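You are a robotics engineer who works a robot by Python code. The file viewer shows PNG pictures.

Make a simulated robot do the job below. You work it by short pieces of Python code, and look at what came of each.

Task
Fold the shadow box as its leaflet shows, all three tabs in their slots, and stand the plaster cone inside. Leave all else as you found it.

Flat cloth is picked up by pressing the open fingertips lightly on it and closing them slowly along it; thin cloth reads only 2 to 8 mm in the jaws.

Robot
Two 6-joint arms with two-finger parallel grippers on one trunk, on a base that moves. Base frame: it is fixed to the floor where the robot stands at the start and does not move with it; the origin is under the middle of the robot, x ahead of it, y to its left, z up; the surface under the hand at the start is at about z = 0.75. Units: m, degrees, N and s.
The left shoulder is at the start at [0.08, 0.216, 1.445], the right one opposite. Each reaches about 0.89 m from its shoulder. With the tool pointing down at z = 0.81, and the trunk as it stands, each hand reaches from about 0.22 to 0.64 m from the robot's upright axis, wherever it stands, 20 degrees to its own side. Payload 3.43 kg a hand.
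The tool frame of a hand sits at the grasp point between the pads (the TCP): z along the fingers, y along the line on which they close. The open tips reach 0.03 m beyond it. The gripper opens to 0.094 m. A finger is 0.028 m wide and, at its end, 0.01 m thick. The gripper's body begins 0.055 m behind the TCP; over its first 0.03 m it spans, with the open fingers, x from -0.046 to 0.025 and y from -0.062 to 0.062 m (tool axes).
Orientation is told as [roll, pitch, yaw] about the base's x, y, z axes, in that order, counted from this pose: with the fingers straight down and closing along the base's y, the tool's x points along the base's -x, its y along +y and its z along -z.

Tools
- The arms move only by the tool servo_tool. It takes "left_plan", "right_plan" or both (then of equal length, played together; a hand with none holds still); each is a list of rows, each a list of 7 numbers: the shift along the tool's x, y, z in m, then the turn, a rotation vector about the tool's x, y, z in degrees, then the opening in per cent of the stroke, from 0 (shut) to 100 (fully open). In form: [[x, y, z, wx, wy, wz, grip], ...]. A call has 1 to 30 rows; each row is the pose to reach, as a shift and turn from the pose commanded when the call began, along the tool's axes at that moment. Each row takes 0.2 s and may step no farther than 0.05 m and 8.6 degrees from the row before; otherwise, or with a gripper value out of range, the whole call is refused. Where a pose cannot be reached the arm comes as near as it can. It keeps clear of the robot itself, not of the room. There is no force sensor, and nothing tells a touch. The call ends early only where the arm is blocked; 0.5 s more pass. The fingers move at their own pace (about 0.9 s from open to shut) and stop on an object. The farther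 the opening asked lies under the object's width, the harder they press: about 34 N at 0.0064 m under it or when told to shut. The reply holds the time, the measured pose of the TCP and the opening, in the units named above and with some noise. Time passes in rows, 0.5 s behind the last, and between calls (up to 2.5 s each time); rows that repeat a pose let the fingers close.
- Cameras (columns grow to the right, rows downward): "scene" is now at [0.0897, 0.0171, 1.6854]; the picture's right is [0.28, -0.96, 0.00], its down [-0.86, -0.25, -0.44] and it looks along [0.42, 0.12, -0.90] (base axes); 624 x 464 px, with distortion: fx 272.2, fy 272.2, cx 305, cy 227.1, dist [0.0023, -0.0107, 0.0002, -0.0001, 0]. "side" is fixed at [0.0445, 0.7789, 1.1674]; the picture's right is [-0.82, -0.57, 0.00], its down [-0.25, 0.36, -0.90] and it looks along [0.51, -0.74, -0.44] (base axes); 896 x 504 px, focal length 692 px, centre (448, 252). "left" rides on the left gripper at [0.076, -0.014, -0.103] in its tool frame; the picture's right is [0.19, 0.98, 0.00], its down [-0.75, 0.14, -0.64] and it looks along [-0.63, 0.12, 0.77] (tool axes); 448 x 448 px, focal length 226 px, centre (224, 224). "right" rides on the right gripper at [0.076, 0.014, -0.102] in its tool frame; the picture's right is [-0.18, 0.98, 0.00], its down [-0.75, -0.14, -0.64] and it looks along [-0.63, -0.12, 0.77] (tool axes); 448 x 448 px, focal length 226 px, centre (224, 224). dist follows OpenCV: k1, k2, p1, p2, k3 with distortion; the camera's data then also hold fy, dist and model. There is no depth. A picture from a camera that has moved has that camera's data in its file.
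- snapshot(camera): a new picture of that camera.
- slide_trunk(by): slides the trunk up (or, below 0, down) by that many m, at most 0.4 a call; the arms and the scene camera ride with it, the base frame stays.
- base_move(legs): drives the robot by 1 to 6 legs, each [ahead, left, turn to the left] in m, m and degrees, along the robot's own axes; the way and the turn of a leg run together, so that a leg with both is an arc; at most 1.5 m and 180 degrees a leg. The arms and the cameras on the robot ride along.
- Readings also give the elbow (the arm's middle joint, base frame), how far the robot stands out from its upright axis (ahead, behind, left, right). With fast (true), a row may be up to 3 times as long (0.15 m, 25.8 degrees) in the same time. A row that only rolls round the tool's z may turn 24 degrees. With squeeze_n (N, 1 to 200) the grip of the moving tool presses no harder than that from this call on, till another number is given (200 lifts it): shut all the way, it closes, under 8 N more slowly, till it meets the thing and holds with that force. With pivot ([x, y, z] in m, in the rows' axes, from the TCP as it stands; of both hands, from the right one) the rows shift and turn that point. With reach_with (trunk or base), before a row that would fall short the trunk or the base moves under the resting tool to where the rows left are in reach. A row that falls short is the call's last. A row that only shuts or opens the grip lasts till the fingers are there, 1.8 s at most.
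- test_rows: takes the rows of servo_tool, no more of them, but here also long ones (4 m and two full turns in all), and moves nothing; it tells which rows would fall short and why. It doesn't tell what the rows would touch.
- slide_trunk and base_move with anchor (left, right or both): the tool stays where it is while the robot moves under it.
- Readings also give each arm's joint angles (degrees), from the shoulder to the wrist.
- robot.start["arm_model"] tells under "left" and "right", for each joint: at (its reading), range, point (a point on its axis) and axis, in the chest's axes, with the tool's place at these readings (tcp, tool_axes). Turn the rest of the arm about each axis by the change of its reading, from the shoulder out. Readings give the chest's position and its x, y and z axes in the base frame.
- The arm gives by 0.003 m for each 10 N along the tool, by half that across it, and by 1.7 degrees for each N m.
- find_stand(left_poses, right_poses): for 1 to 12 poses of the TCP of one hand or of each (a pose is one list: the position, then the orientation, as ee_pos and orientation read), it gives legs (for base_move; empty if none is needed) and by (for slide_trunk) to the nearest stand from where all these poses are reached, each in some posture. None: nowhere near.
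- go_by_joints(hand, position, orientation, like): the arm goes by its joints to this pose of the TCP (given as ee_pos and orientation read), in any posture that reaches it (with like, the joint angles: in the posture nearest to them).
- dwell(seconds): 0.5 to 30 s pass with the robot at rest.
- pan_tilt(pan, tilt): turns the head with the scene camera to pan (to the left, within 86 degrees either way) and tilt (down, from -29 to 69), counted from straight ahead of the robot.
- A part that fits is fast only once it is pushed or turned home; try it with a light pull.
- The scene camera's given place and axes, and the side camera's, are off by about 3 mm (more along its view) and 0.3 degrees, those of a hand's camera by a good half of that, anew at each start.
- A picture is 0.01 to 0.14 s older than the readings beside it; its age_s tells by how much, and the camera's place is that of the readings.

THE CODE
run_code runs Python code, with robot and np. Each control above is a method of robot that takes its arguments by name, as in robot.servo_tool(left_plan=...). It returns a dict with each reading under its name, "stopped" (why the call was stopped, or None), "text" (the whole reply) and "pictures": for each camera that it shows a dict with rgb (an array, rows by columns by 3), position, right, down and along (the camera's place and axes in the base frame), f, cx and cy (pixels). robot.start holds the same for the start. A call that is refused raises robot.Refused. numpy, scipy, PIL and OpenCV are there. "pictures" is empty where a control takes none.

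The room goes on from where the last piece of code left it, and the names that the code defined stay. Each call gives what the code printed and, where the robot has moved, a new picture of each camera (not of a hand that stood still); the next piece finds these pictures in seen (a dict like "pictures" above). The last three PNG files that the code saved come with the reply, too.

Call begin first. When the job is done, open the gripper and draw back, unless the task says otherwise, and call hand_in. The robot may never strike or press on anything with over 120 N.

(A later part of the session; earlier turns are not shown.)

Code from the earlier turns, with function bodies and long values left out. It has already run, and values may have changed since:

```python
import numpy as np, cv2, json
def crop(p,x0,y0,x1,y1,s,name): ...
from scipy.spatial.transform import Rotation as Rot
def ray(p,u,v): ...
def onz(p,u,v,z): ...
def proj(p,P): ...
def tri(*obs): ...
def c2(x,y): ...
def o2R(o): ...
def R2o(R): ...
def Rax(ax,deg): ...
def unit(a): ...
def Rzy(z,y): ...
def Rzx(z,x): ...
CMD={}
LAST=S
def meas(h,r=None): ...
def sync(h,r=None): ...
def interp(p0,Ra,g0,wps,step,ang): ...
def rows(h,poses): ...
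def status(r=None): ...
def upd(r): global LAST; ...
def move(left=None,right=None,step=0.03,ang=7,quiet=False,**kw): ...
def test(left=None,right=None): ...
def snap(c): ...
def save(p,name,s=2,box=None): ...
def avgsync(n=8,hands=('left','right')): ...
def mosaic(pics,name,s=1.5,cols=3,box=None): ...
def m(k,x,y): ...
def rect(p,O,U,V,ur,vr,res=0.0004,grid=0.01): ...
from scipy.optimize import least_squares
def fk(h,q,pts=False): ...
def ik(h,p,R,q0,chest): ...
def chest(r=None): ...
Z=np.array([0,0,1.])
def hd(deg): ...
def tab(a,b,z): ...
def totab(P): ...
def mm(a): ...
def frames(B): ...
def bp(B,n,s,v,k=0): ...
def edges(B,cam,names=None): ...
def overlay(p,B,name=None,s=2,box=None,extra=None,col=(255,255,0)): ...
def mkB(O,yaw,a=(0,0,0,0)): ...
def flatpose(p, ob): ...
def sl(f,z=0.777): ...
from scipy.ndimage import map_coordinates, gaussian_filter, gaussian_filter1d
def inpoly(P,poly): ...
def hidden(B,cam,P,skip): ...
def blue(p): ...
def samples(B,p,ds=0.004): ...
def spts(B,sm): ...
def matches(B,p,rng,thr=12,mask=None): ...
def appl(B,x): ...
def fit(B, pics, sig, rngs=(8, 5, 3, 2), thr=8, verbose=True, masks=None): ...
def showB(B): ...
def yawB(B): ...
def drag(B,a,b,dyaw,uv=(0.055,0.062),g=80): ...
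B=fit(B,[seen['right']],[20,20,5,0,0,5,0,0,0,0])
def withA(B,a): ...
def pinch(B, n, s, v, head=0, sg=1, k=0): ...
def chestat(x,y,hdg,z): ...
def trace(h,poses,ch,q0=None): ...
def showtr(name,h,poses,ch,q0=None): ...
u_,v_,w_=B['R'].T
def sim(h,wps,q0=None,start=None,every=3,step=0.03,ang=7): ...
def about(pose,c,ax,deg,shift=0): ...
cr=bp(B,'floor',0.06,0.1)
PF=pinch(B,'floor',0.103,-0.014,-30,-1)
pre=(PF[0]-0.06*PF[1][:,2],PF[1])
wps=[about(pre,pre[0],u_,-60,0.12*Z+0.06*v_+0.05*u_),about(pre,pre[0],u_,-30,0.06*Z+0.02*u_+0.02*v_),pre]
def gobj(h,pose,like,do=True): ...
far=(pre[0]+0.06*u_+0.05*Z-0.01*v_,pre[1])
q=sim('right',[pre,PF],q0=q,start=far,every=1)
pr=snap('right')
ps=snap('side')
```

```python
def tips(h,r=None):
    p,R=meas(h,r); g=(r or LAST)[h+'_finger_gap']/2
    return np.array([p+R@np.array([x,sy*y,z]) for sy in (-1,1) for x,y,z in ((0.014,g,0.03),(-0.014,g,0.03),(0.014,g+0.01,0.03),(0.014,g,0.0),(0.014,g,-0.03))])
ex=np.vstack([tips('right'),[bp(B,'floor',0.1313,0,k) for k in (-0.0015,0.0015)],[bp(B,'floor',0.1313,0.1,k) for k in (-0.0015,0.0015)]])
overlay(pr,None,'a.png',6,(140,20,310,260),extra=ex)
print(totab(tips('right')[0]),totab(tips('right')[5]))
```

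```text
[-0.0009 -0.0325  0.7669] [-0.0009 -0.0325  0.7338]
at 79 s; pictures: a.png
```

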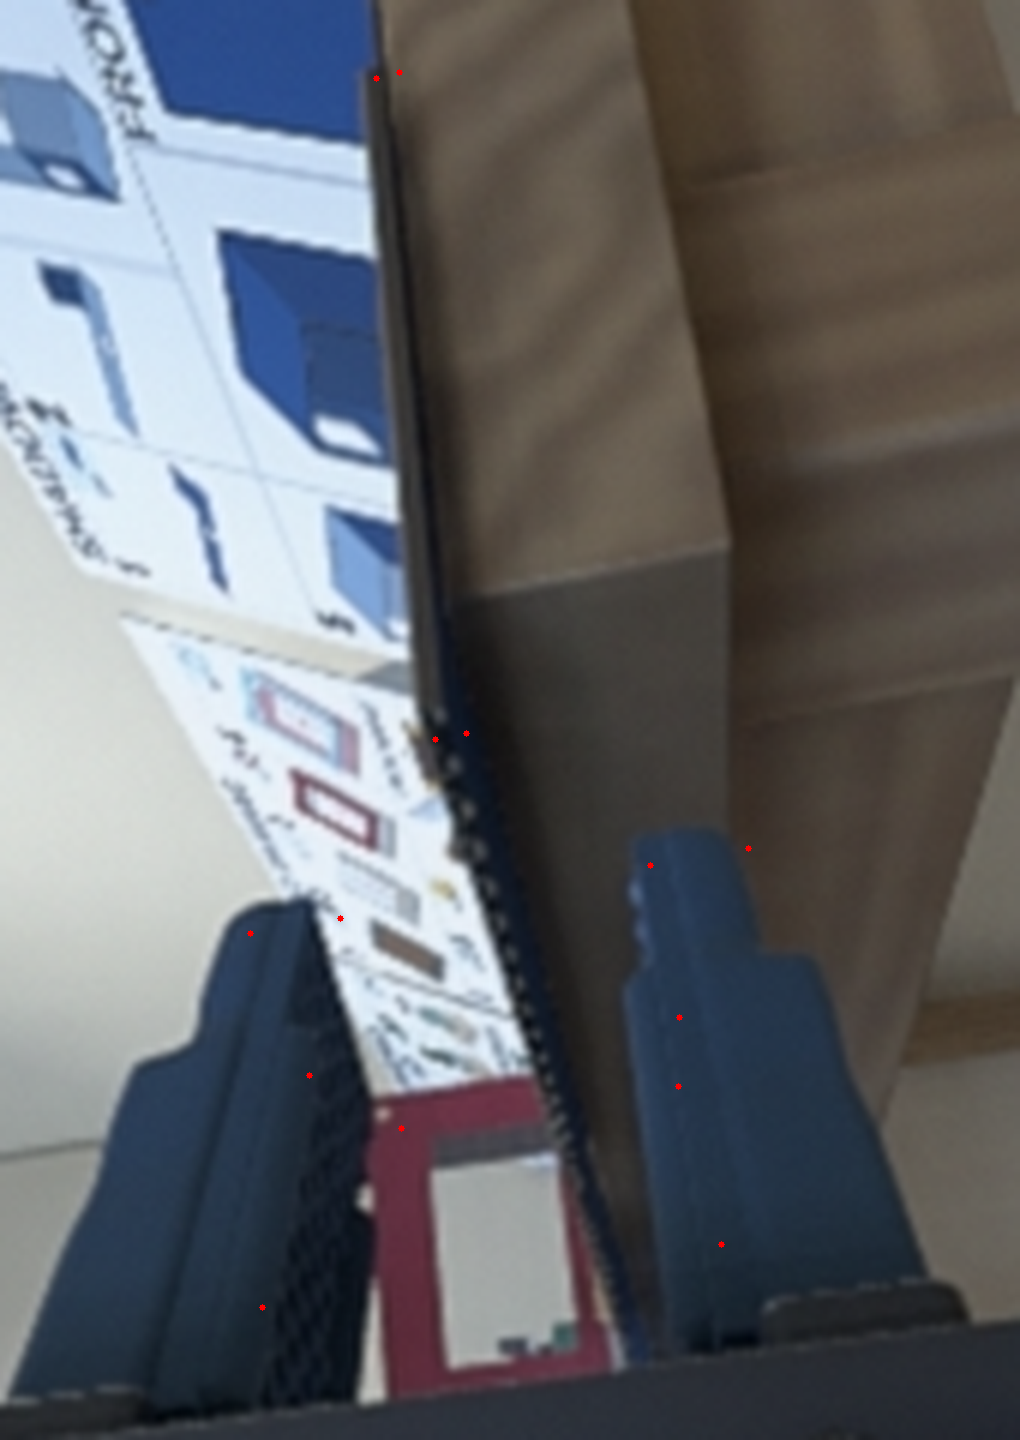

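```python
def gmask(gap):
    M=np.ones((448,448),bool); M[228:]=False
    yy,xx=np.mgrid[:448,:448]
    for sg in (-1,1):
        c=224+sg*(gap/2+0.005)*1650
        M&=~((yy>143)&(sg*(xx-c)>-22)&(sg*(xx-c)<18+(yy-143)*(0.35+gap*7)))
    return M
def snapc(h):
    r=robot.dwell(seconds=0.5);upd(r); p=snap(h); p['tool']=meas(h); p['mask']=gmask(LAST[h+'_finger_gap']); p['hand']=h; return p
CR=[snapc('right')]
move(right=[(pre[0],pre[1],0),(pre[0]+0.10*Z+0.02*u_,pre[1],0)])
CL=[]
for abz,o in [((-0.25,0.09,0.89),[0,0,11]),((-0.22,0.06,0.88),[0,0,-45]),((-0.30,0.06,0.88),[15,-10,-75]),((-0.18,0.08,0.93),[0,-10,0]),((-0.25,-0.02,0.92),[0,-25,11]),((-0.27,0.06,0.88),[0,0,65]),((-0.25,0.03,0.90),[0,0,110]),((-0.13,0.09,0.88),[-20,0,20])]:
    move(left=[(tab(*abz),o2R(o),0)],quiet=True); CL.append(snapc('left'))
move(left=[(tab(-0.36,-0.05,0.95),o2R([0,-30,11]),0)],quiet=True)
mosaic(CL,'a.png',1.1,3,(0,0,448,250))
for a,b,z,head,roll,pit in [(0.03,-0.06,0.86,30,80,0),(-0.02,-0.03,0.84,35,90,10),(0.04,0.0,0.84,60,70,15),(0.02,-0.02,0.86,45,120,10),(0.02,0.0,0.86,40,45,20)]:
    z_=hd(11+head)*np.cos(np.radians(pit))-Z*np.sin(np.radians(pit)); R=Rzy(z_,-Z)@Rax(Z,-roll)
    print(R[:,0]); q=sim('right',[(tab(a,b,z),R)],every=99)
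```

```text
left [0.3023 0.2356 0.8906] [  0.  -30.2  11.1] gap 0.0563 err mm [ 0.6  1.2 -0.6] deg 0.0 q [8.2, -1.9, 0.0, 121.6, 4.1, -89.8, -7.2]
right [ 0.3277 -0.1787  0.8526] [-89.7  -0.1 131.5] gap 0.0 err mm [-0.1  0.2  1.4] deg 0.3 q [11.4, -23.6, 0.0, 100.7, -76.2, 43.2, -18.8]
STOP None clock: 97.0
left_ee_pos: [0.4016, 0.1279, 0.8969]
left_orientation: [-0.1, -0.2, 107.0]
left_finger_gap: 0.0
left_joint angles: [-9.2, 27.2, 0.0, 87.8, -0.2, -115.0, 104.8]
left_elbow: [0.0975, 0.1177, 1.002]
left hand out of reach, approached as far as the arm can: row 7 (row 7: joint 5 at its end (1 is at the shoulder); short by 0.004 m and 3.0 degrees)
right_ee_pos: [0.327, -0.1785, 0.8519]
right_orientation: [-90.0, -0.1, 131.5]
right_finger_gap: 0.0
right_joint angles: [11.3, -23.6, 0.0, 100.5, -75.8, 43.2, -19.2]
right_elbow: [-0.1281, -0.3159, 0.9562]
left joints allow a turn about the tool's z of: [270.0, -60.0]
trunk travel left (down, up): [-0.636, 0.204]
robot x, y, heading: [-0.1382, -0.1184, 11.3]
stands out: [0.626, 0.392, 0.377, 0.378]
chest position: [-0.1365, -0.119, 1.3064]
chest axes: [[0.9808, 0.1949, -0.0001], [-0.1949, 0.9808, 0.0001], [0.0001, -0.0001, 1.0]]
head pan, tilt: [0.1, 54.9]
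left [0.4016 0.1279 0.8969] [ -0.1  -0.2 107. ] gap 0.0 err mm [0. 0. 0.] deg 0.0 q [-9.2, 27.2, 0.0, 87.8, -0.2, -115.0, 104.8]
right [ 0.327  -0.1785  0.8519] [-90.   -0.1 131.5] gap 0.0 err mm [-0.8  0.4  0.7] deg 0.1 q [11.3, -23.6, 0.0, 100.5, -75.8, 43.2, -19.2]
Traceback (most recent call last):
  File "code22", line 15, in <module>
    move(left=[(tab(*abz),o2R(o),0)],quiet=True); CL.append(snapc('left'))
    ~~~~^^^^^^^^^^^^^^^^^^^^^^^^^^^^^^^^^^^^^^^^
  File "code3", line 55, in move
    status(); raise RuntimeError('stopped')
              ^^^^^^^^^^^^^^^^^^^^^^^^^^^^^
RuntimeError: stopped
at 97 s; pictures: scene, right, left, side
```

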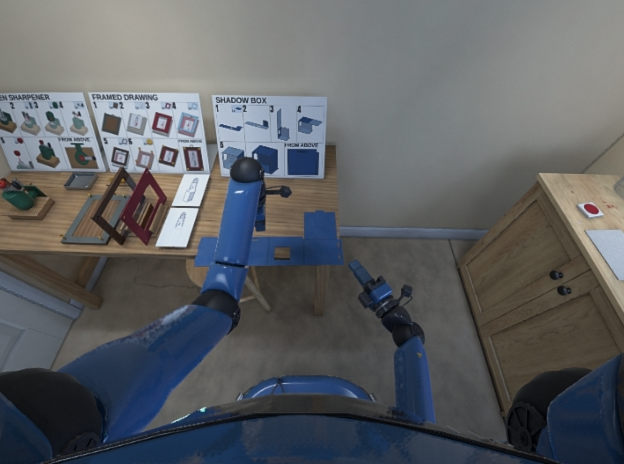

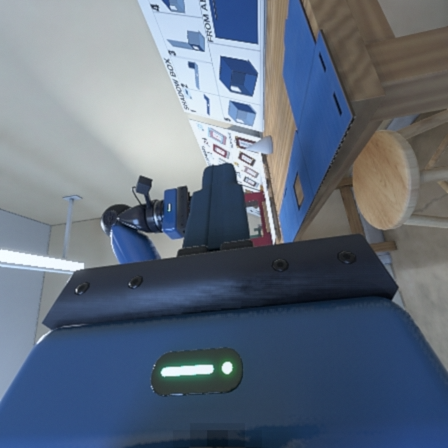

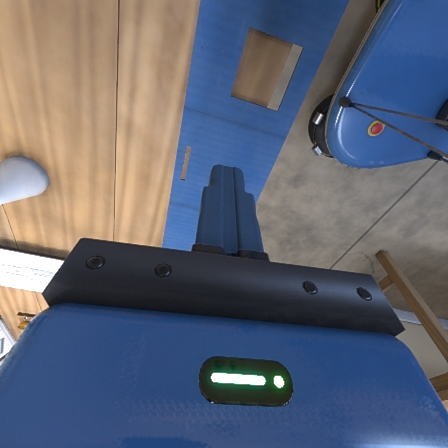

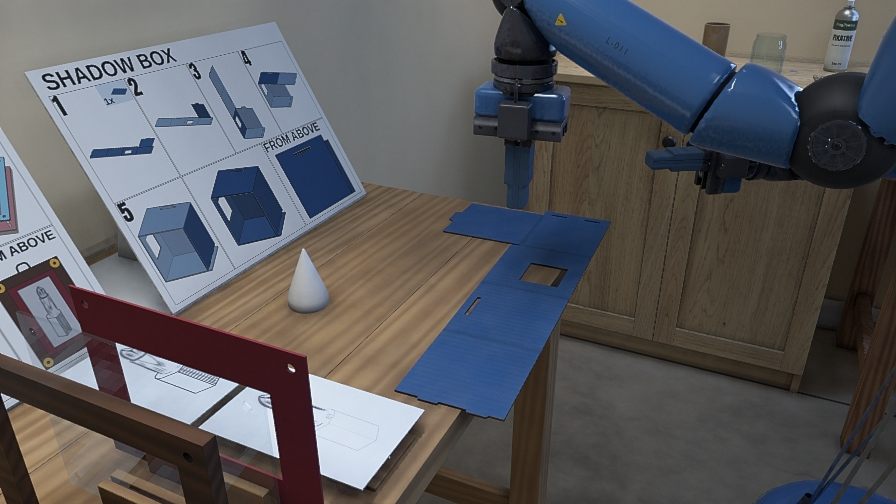

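```python
CL.append(snapc('left'))
for abz,o in [((-0.13,0.08,0.87),[-20,-10,20])]:
    move(left=[(tab(*abz),o2R(o),0)],quiet=True); CL.append(snapc('left'))
move(left=[(tab(-0.36,-0.02,0.95),o2R([0,-30,11]),0)],quiet=True)
mosaic(CL,'a.png',1.1,3,(0,0,448,250))
RV=[]
for a,b,z,head,roll,pit in [(0.03,-0.06,0.86,35,60,0),(-0.02,-0.03,0.84,40,90,10),(0.04,0.0,0.84,60,70,15),(0.02,-0.02,0.86,45,100,20),(0.02,0.0,0.86,40,30,20)]:
    z_=hd(11+head)*np.cos(np.radians(pit))-Z*np.sin(np.radians(pit)); R=Rzy(z_,-Z)@Rax(Z,-roll)
    print(R[:,0]); RV.append((tab(a,b,z),R))
q=sim('right',RV,every=3)
```

```text
[ 0.3597 -0.3473  0.866 ]
[0.1093 0.1349 0.9848]
[0.4026 0.1186 0.9077]
[0.0444 0.3763 0.9254]
[ 0.7806 -0.4121  0.4698]
right err 0.0 max step 10.2 [[11, -23, 100, -76, 44, -26], [11, -21, 99, -77, 45, -44], [11, -19, 98, -79, 46, -62], [9, -17, 98, -83, 45, -77], [3, -14, 97, -94, 42, -85], [11, -6, 92, -104, 60, -76], [16, 0, 89, -107, 74, -72], [12, -6, 100, -114, 63, -79], [10, -8, 103, -116, 58, -69], [9, -8, 102, -117, 56, -49], [8, -8, 102, -118, 54, -29], [8, -8, 102, -119, 53, -8]]
at 103 s; pictures: scene, left, side, a.png
```

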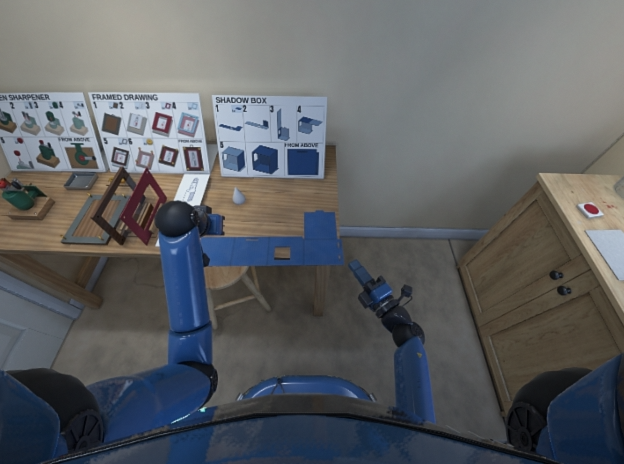

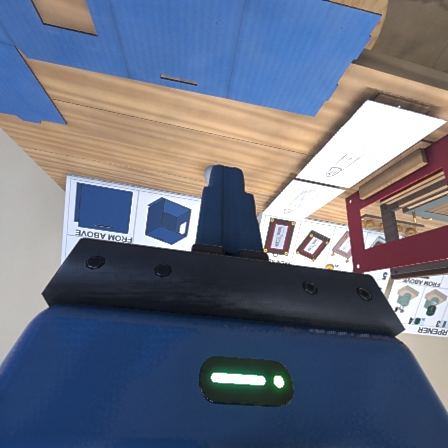

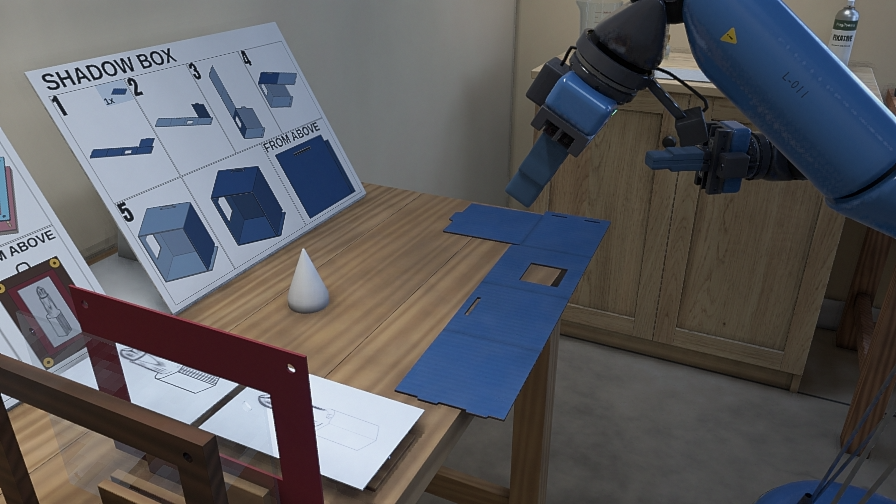

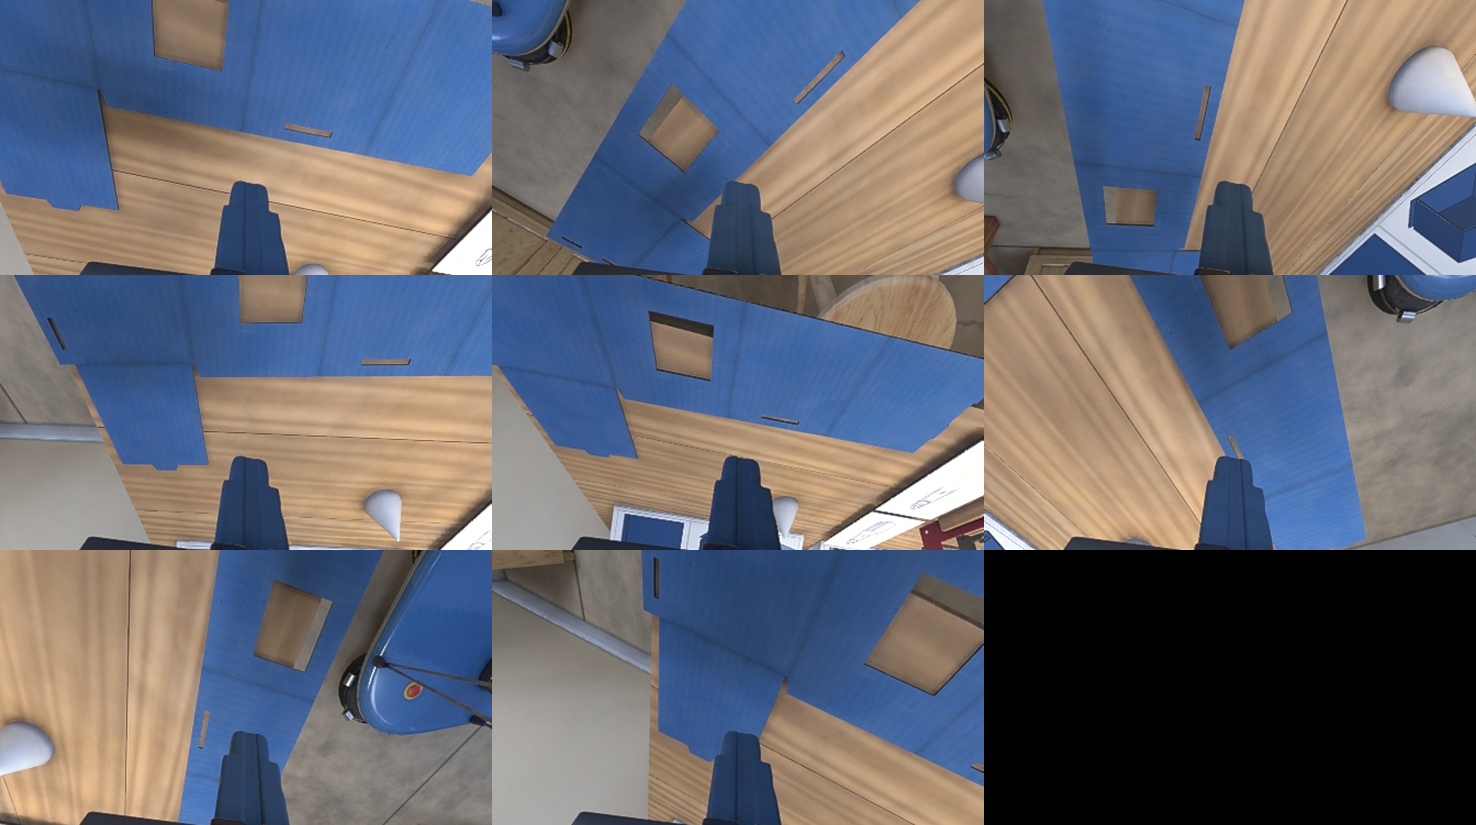

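```python
CR=[]
move(right=[(CMD['right'][0],CMD['right'][1])],quiet=True); CR.append(snapc('right'))
for ps_ in RV:
    move(right=[ps_],quiet=True); CR.append(snapc('right'))
move(right=[(pre[0]+0.10*Z+0.02*u_,pre[1],35)],quiet=True)
mosaic(CR,'a.png',1.1,3,(0,0,448,250))
def corr(p,x):
    # x: shift (mm) along right/down/along, rotation (deg) about the same
    A=np.stack([p['right'],p['down'],p['along']],1); A2=A@Rot.from_rotvec(np.radians(x[3:6])).as_matrix()
    q=dict(p); q['position']=p['position']+A@x[:3]/1000; q['right'],q['down'],q['along']=A2.T; return q
for p in CL+CR: blue(p)
sdp=snap('side'); blue(sdp); sdp['mask']=np.ones((504,896),bool); sdp['hand']='side'
allp=CL+CR+[sdp]
# per-view free fits for matches
Ms=[]
for p in allp:
    Bf=fit(B,[p],[6,6,6,.5,.5,.7,0,0,0,0],rngs=(9,5,3,2),verbose=False,masks=[p['mask']])
    Ms.append(matches(Bf,p,1.5,8,p['mask'])); print(p['hand'],len(Ms[-1][0]),totab(Bf['O']),round(yawB(Bf),2))
def calib():
    n=len(allp)
    def f(x):
        Bc=appl(B,np.r_[x[:6],0,0,0,0]); sc=1+x[6]/100; out=[]
        cx={'left':x[7:13],'right':x[13:19],'side':x[19:25]}
        for i,(p,(sm,q,nr)) in enumerate(zip(allp,Ms)):
            if len(sm)<10: continue
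            W=Bc['O']+(LOC[i]*sc)@Bc['R'].T
            out.append(((proj(corr(p,cx[p['hand']]+x[25+6*i:31+6*i]),W)-q)*nr).sum(1)/0.6)
        pri=np.r_[10,10,10,0.1,0.1,2,3,[2,2,3,.2,.2,.2]*2,3,3,5,.3,.3,.3,[.8,.8,.8,.12,.12,.12]*n]
        return np.concatenate(out+[x/pri])
    return least_squares(f,np.zeros(25+6*n),loss='soft_l1')
B00=mkB([0,0,0],0); LOC=[spts(B00,m_[0]) if len(m_[0]) else None for m_ in Ms]
s=calib(); x=s.x; sdv=np.sqrt(np.diag(np.linalg.inv(s.jac.T@s.jac)))
print('box',x[:7],sdv[:7]);print('left',x[7:13],sdv[7:13]);print('right',x[13:19],sdv[13:19]);print('side',x[19:25]); print(np.round(x[25:].reshape(-1,6),2))
```

```text
left 208 [-0.1196 -0.028   0.7469] -78.48
left 199 [-0.1198 -0.0291  0.7478] -78.57
left 156 [-0.1206 -0.0283  0.7462] -78.52
left 234 [-0.1204 -0.0285  0.7472] -78.36
left 338 [-0.1197 -0.0284  0.7463] -78.38
left 123 [-0.1201 -0.0281  0.7462] -78.5
left 175 [-0.1198 -0.0277  0.7479] -78.49
left 163 [-0.1205 -0.0291  0.7483] -78.44
right 321 [-0.1183 -0.0244  0.7537] -78.75
right 156 [-0.1204 -0.0264  0.7558] -78.47
right 347 [-0.1216 -0.0254  0.752 ] -78.36
right 379 [-0.1232 -0.0251  0.7527] -78.48
right 372 [-0.1236 -0.0272  0.7529] -78.3
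right 123 [-0.1196 -0.0257  0.7534] -78.41
side 426 [-0.1249 -0.0295  0.7506] -78.17
box [ 0.8637  3.7325 -0.4312 -0.0213 -0.0226  0.0606 -0.0348] [0.5698 0.5818 0.7185 0.0614 0.0654 0.0795 0.3718]
left [ 0.2263  2.2771 -2.1511 -0.0755  0.055  -0.1066] [0.5209 0.7296 1.0617 0.0821 0.0866 0.0871]
right [ 1.1262  2.391  -0.0057 -0.2396  0.0885  0.005 ] [0.7327 0.7927 1.4459 0.0856 0.0806 0.0876]
side [-1.2022  1.0145  4.572   0.2163  0.1135  0.1318]
[[ 0.4  -0.24 -0.55  0.08  0.02 -0.01]
 [ 0.35 -0.48 -0.09  0.05  0.09 -0.04]
 [-0.01 -0.1   0.29 -0.09  0.04 -0.07]
 [-0.2   0.39 -0.32 -0.04 -0.08  0.02]
 [ 0.06  1.14  0.63 -0.01 -0.06  0.02]
 [ 0.08  0.46 -1.39  0.    0.03 -0.02]
 [ 0.15 -0.06 -0.03 -0.02  0.01 -0.02]
 [-1.54 -0.42  1.31 -0.01 -0.03  0.08]
 [ 1.46 -0.28 -0.18 -0.06  0.03  0.12]
 [ 0.12  0.32  1.12 -0.09  0.11 -0.02]
 [-1.94 -0.25 -0.95  0.04  0.01 -0.07]
 [-0.24  0.91 -0.28 -0.   -0.13 -0.02]
 [ 0.23  0.14 -0.01 -0.01 -0.01  0.02]
 [ 0.09 -0.3   0.48  0.05  0.   -0.  ]
 [-0.08  0.07  0.09  0.03  0.02  0.02]]
at 117 s; pictures: scene, right, side, a.png
```

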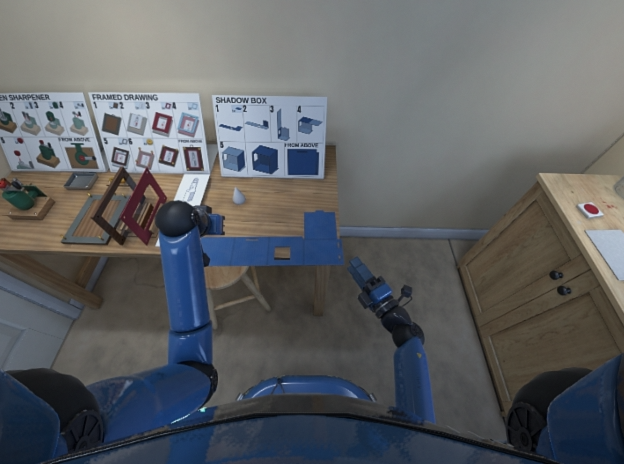

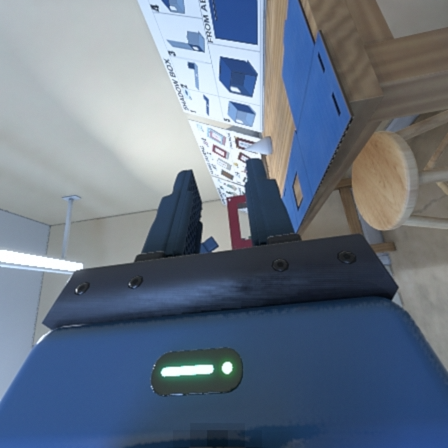

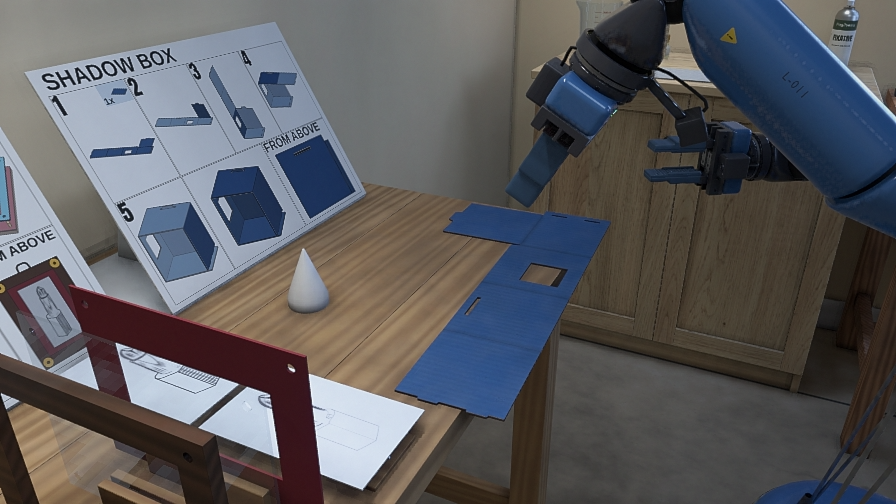

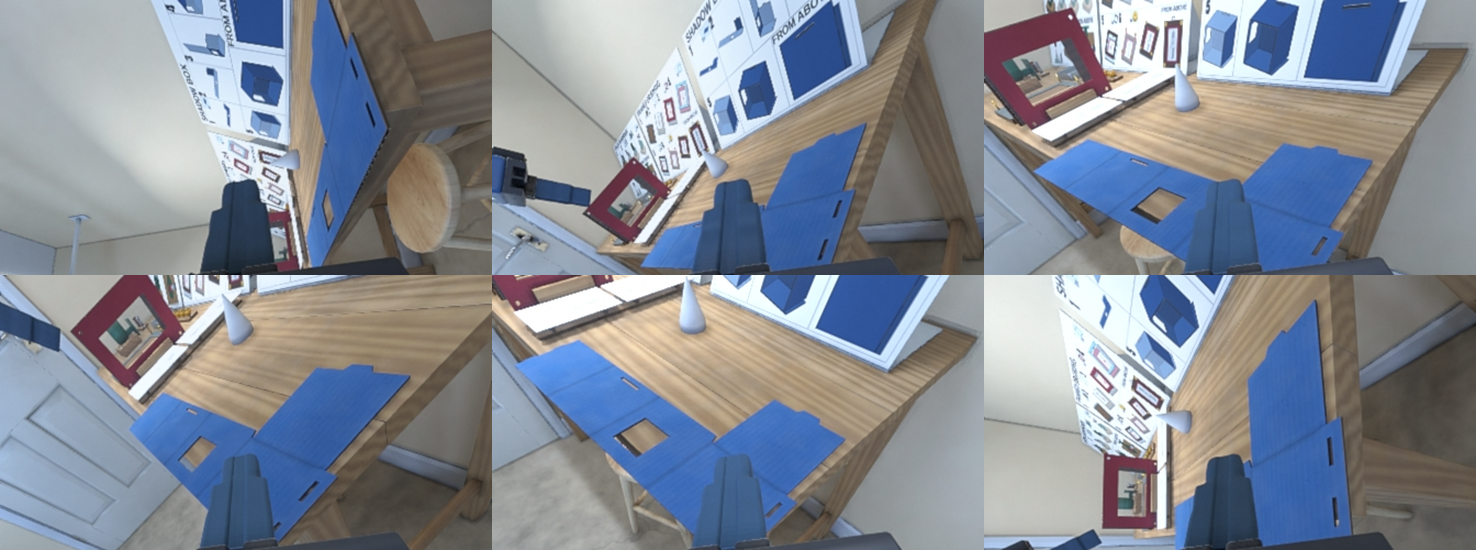

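```python
CAL={'left':x[7:13].copy(),'right':x[13:19].copy(),'side':x[19:25].copy(),'scene':np.zeros(6)}
B=appl(B,np.r_[x[:3],0,0,x[5],0,0,0,0]); B['O'][2]=0.7512; showB(B)
u_,v_,w_=B['R'].T
def cam(c,dw=False):
    if dw: upd(robot.dwell(seconds=0.5))
    p=corr(snap(c),CAL[c]); p['hand']=c
    p['mask']=gmask(LAST[c+'_finger_gap']) if c in('left','right') else np.ones(p['rgb'].shape[:2],bool)
    return p
PF=pinch(B,'floor',0.105,-0.013,-30,-1)
pre=(PF[0]-0.05*PF[1][:,2],PF[1])
move(right=[(pre[0],pre[1],25)],step=0.02)
move(right=[(PF[0],PF[1],25)],step=0.006)
print(totab(tips('right')[0]))
pr=cam('right')
ex=np.vstack([tips('right'),[bp(B,'floor',0.1313,0,k) for k in (-0.0015,0.0015)],[bp(B,'floor',0.1313,0.1,k) for k in (-0.0015,0.0015)]])
overlay(pr,None,'a.png',5,(140,0,310,260),extra=ex)
```

```text
O(table) [-0.1201 -0.028   0.7512] rpy [  0.     0.   -78.35] ang [0. 0. 0. 0.]
left [0.3299 0.2272 0.9479] [ -0.4 -29.9  11. ] gap 0.0 err mm [-1.   1.4 -2.1] deg 0.4 q [5.7, 6.5, 0.0, 123.6, 3.3, -100.3, -4.5]
right [ 0.3343 -0.1508  0.752 ] [-90.    0.3 131.4] gap 0.0231 err mm [0.7 0.  0.8] deg 0.4 q [3.0, -14.6, 0.0, 73.8, -51.8, 44.0, -47.8]
left [0.3298 0.2272 0.948 ] [ -0.4 -29.9  11. ] gap 0.0 err mm [-1.1  1.4 -2. ] deg 0.4 q [5.7, 6.5, 0.0, 123.6, 3.3, -100.3, -4.5]
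right [ 0.3705 -0.1183  0.7523] [-89.9   0.3 131.4] gap 0.0231 err mm [-0.5 -0.7  1.1] deg 0.4 q [-3.5, -8.4, 0.0, 68.6, -45.3, 39.1, -52.1]
[-0.0181 -0.0048  0.7639]
at 121 s; pictures: scene, right, side, a.png
```

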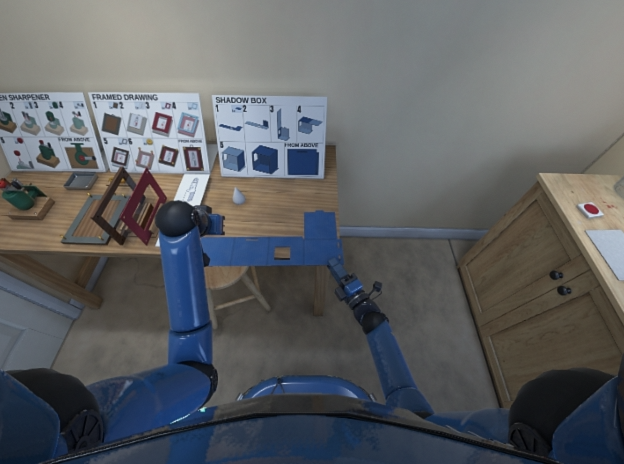

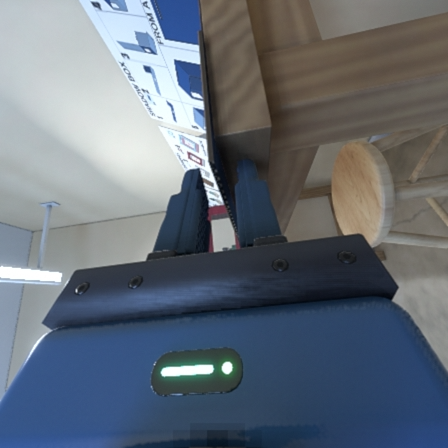

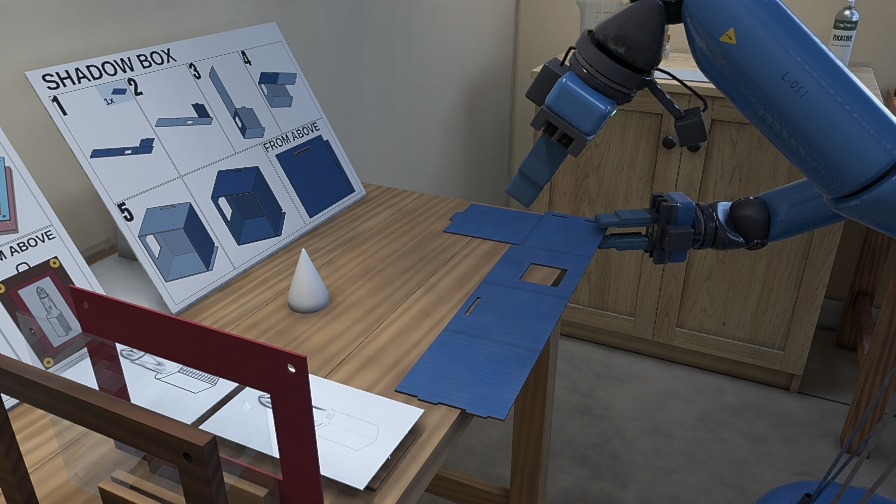

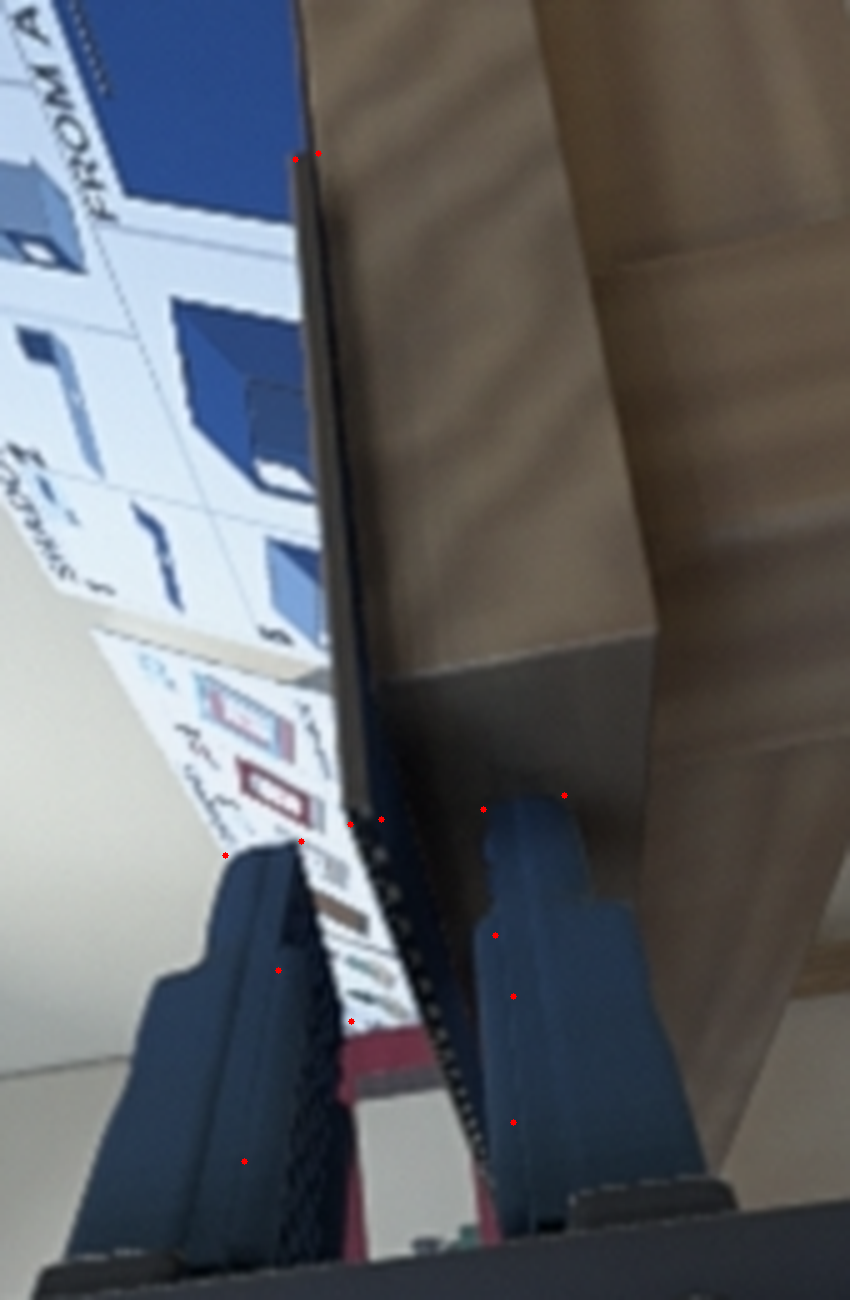

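```python
def grip(h,g,n=0,**kw):
    return move(**{h:[(None,None,g)]*(1+n)},**kw)
grip('right',9,quiet=True); grip('right',0,2)
ps0=cam('side'); Bs0=fit(B,[ps0],[5,5,3,1,1,1,0,1,1,1],rngs=(4,3,2))
move(right=[(PF[0]-0.013*v_,None)],step=0.003)
ps1=cam('side'); Bg=dict(B);Bg['O']=B['O']-0.013*v_; Bs1=fit(Bg,[ps1],[5,5,3,1,1,1,0,1,1,1],rngs=(6,4,3,2))
pr=cam('right');save(pr,'a.png',5,(140,0,310,260))
```

```text
left [0.3297 0.2272 0.948 ] [ -0.4 -29.9  11. ] gap 0.0 err mm [-1.2  1.4 -2. ] deg 0.4 q [5.7, 6.5, 0.0, 123.6, 3.3, -100.3, -4.5]
right [ 0.3701 -0.1185  0.7522] [-90.    0.  131.8] gap 0.0019 err mm [-0.9 -0.9  1. ] deg 0.1 q [-3.2, -8.3, 0.0, 68.3, -46.1, 39.7, -51.4]
fit dx [-0.95  0.75 -0.29 -0.14  0.01 -0.05  0.    0.07  0.    0.46] sd [0.32 0.62 0.41 0.1  0.09 0.03 0.   0.21 0.26 0.31] med 0.03 {'floor': 50, 'back': 86, 'left': 110, 'roof': 82, 'right': 82}
  O(table) [-0.1211 -0.0288  0.7508] rpy [ -0.04  -0.13 -78.4 ] ang [0.   0.07 0.   0.46]
left [0.3297 0.2272 0.948 ] [ -0.4 -29.9  11. ] gap 0.0 err mm [-1.2  1.4 -2. ] deg 0.4 q [5.7, 6.5, 0.0, 123.6, 3.3, -100.3, -4.5]
right [ 0.3585 -0.12    0.7516] [-90.    0.1 131.8] gap 0.0019 err mm [0.2 0.2 0.4] deg 0.2 q [-3.3, -10.2, 0.0, 70.0, -45.7, 39.8, -51.8]
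fit dx [-0.1   0.25 -0.36 -0.11 -0.1  -0.08  0.    0.    0.21  0.13] sd [0.3  0.6  0.39 0.1  0.09 0.03 0.   0.21 0.26 0.31] med 0.01 {'floor': 49, 'back': 86, 'left': 109, 'roof': 82, 'right': 82}
  O(table) [-0.12   -0.041   0.7506] rpy [  0.07  -0.13 -78.43] ang [0.   0.   0.21 0.13]
at 124 s; pictures: scene, right, side, a.png
```

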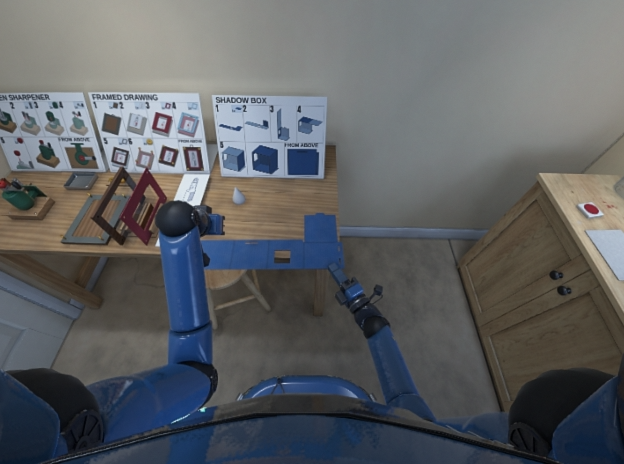

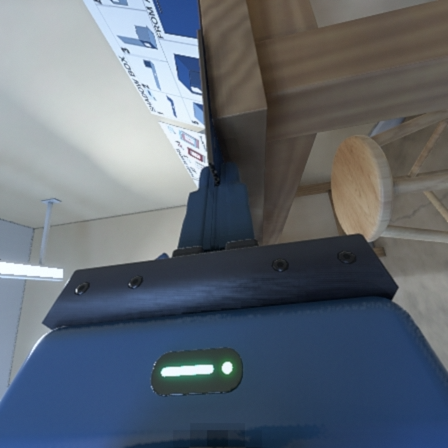

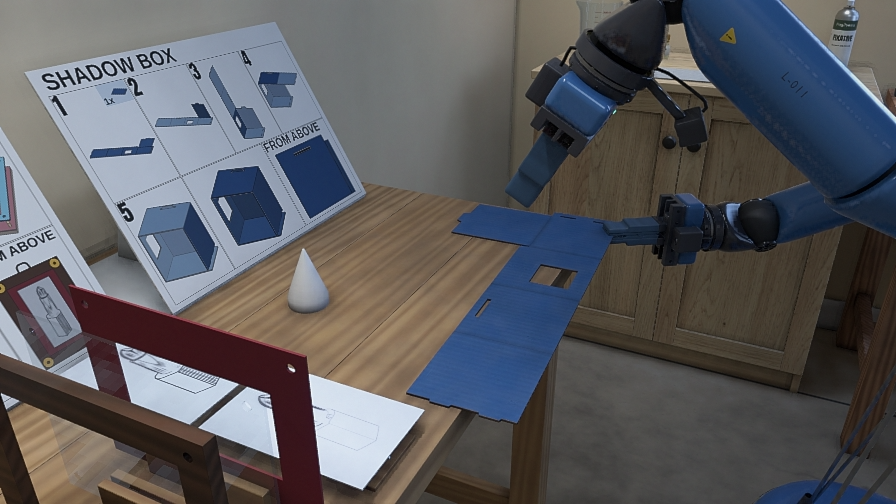

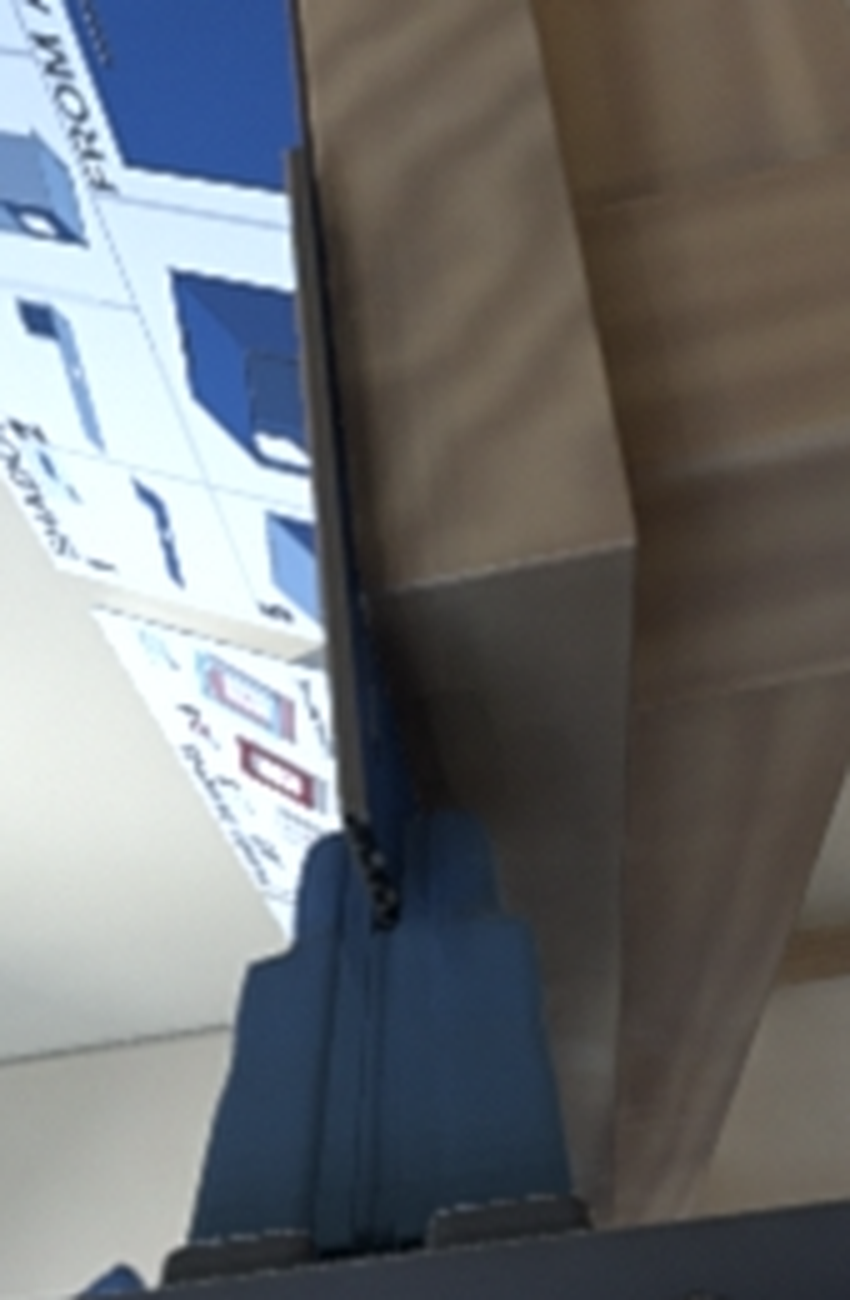

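```python
def matches(B,p,rng,thr=12,mask=None):
    sm=samples(B,p); 
    if not sm: return [],None,None
    F=frames(B); W=spts(B,sm)
    D=np.array([s[4][0]*F[s[0]][1]+s[4][1]*F[s[0]][2] for s in sm]); Nn=np.array([s[5][0]*F[s[0]][1]+s[5][1]*F[s[0]][2] for s in sm])
    q=proj(p,W); t=proj(p,W+D*0.001)-q; t/=np.linalg.norm(t,axis=1)[:,None]+1e-12
    nr=np.stack([t[:,1],-t[:,0]],1); nr*=np.sign(((proj(p,W+Nn*0.001)-q)*nr).sum(1))[:,None]
    bl=blue(p);h,w=bl.shape
    ks=np.arange(-rng-1.5,rng+1.51,0.25); prof=0
    for e in (-1,0,1):
        X=q[:,None,:]+ks[None,:,None]*nr[:,None,:]+e*t[:,None,:]
        prof=prof+map_coordinates(bl,[X[...,1],X[...,0]],order=1,mode='nearest')/3
    g=-gaussian_filter1d(prof,2.5,axis=1,order=1)*4
    g2=g[:,6:-6]; j=g2.argmax(1); gm=g2.max(1); ii=np.arange(len(j))
    a,c=g[ii,j+5],g[ii,j+7]; off=ks[6:-6][j]+0.25*np.clip(0.5*(a-c)/(a-2*gm+c-1e-9),-1,1)
    ok=(gm>thr)&(j>0)&(j<g2.shape[1]-1)&(q[:,0]>2)&(q[:,0]<w-3)&(q[:,1]>2)&(q[:,1]<h-3)
    if mask is None: mask=p.get('mask')
    if mask is not None:
        qi=np.clip(np.round(q).astype(int),0,[w-1,h-1]); ok&=mask[qi[:,1],qi[:,0]]
    return [s for s,o in zip(sm,ok) if o],(q+off[:,None]*nr)[ok],nr[ok]
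B=Bg
grip('right',15,1,quiet=True)
PF=pinch(B,'floor',0.103,-0.001,-30,-1); PF=(PF[0]+0.0005*Z,PF[1])
move(right=[PF],step=0.003,quiet=True); print(totab(tips('right')[0]))
grip('right',8,quiet=True); grip('right',0,2)
ps=cam('side'); B1=fit(B,[ps],[5,5,3,1,1,1,0,1,1,1],rngs=(4,3,2))
def hold(B):
    global BT
    p,R=CMD['right']; BT=(R.T@(B['O']-p),R.T@B['R'])
def Bnow(a,pose=None):
    p,R=pose or CMD['right']; return {'O':p+R@BT[0],'R':R@BT[1],'a':np.array(a,float)}
hold(B)
move(right=[(PF[0]+0.02*Z,None)],step=0.004)
ps=cam('side'); B2=fit(Bnow([0,-1,0,0]),[ps],[3,3,3,2,2,1,3,5,3,3],rngs=(12,8,4,3,2))
overlay(ps,B2,'a.png',3,(380,130,740,450))
pr=cam('right');overlay(pr,Bnow([0,0,0,0]),'b.png',4,(100,0,330,260))
```

```text
[-0.0205 -0.0049  0.7569]
left [0.3297 0.2272 0.948 ] [ -0.4 -29.9  11. ] gap 0.0 err mm [-1.2  1.4 -2. ] deg 0.4 q [5.7, 6.5, 0.0, 123.6, 3.3, -100.3, -4.5]
right [ 0.3702 -0.1163  0.7503] [-90.1   0.1 131.8] gap 0.0062 err mm [ 0.6 -0.5 -1.4] deg 0.2 q [-3.5, -8.2, 0.0, 68.2, -45.4, 39.6, -52.0]
fit dx [-0.02  0.02 -0.45 -0.11 -0.44 -0.08  0.    0.15  0.13  0.05] sd [0.31 0.61 0.41 0.1  0.1  0.03 0.   0.2  0.26 0.31] med 0.08 {'floor': 44, 'back': 86, 'left': 110, 'roof': 83, 'right': 82}
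  O(table) [-0.1198 -0.041   0.7502] rpy [  0.41  -0.19 -78.43] ang [0.   0.15 0.13 0.05]
left [0.3297 0.2272 0.948 ] [ -0.4 -29.9  11. ] gap 0.0 err mm [-1.2  1.4 -2. ] deg 0.4 q [5.7, 6.5, 0.0, 123.6, 3.3, -100.3, -4.5]
right [ 0.3707 -0.116   0.7703] [-90.    0.1 131.8] gap 0.0062 err mm [ 1.1 -0.2 -1.4] deg 0.2 q [-3.6, -10.3, 0.0, 74.3, -49.3, 36.8, -47.1]
fit dx [-0.51  0.15 -3.55 -2.04 -0.54  0.07  0.08  0.26  0.76  0.01] sd [0.35 0.69 0.43 0.1  0.16 0.03 0.21 0.22 0.29 0.35] med 0.08 {'floor': 46, 'back': 80, 'left': 110, 'roof': 82, 'right': 83}
  O(table) [-0.1198 -0.0416  0.7653] rpy [  0.12  -2.1  -78.28] ang [ 0.08 -0.74  0.76  0.01]
at 130 s; pictures: scene, right, side, a.png, b.png
```

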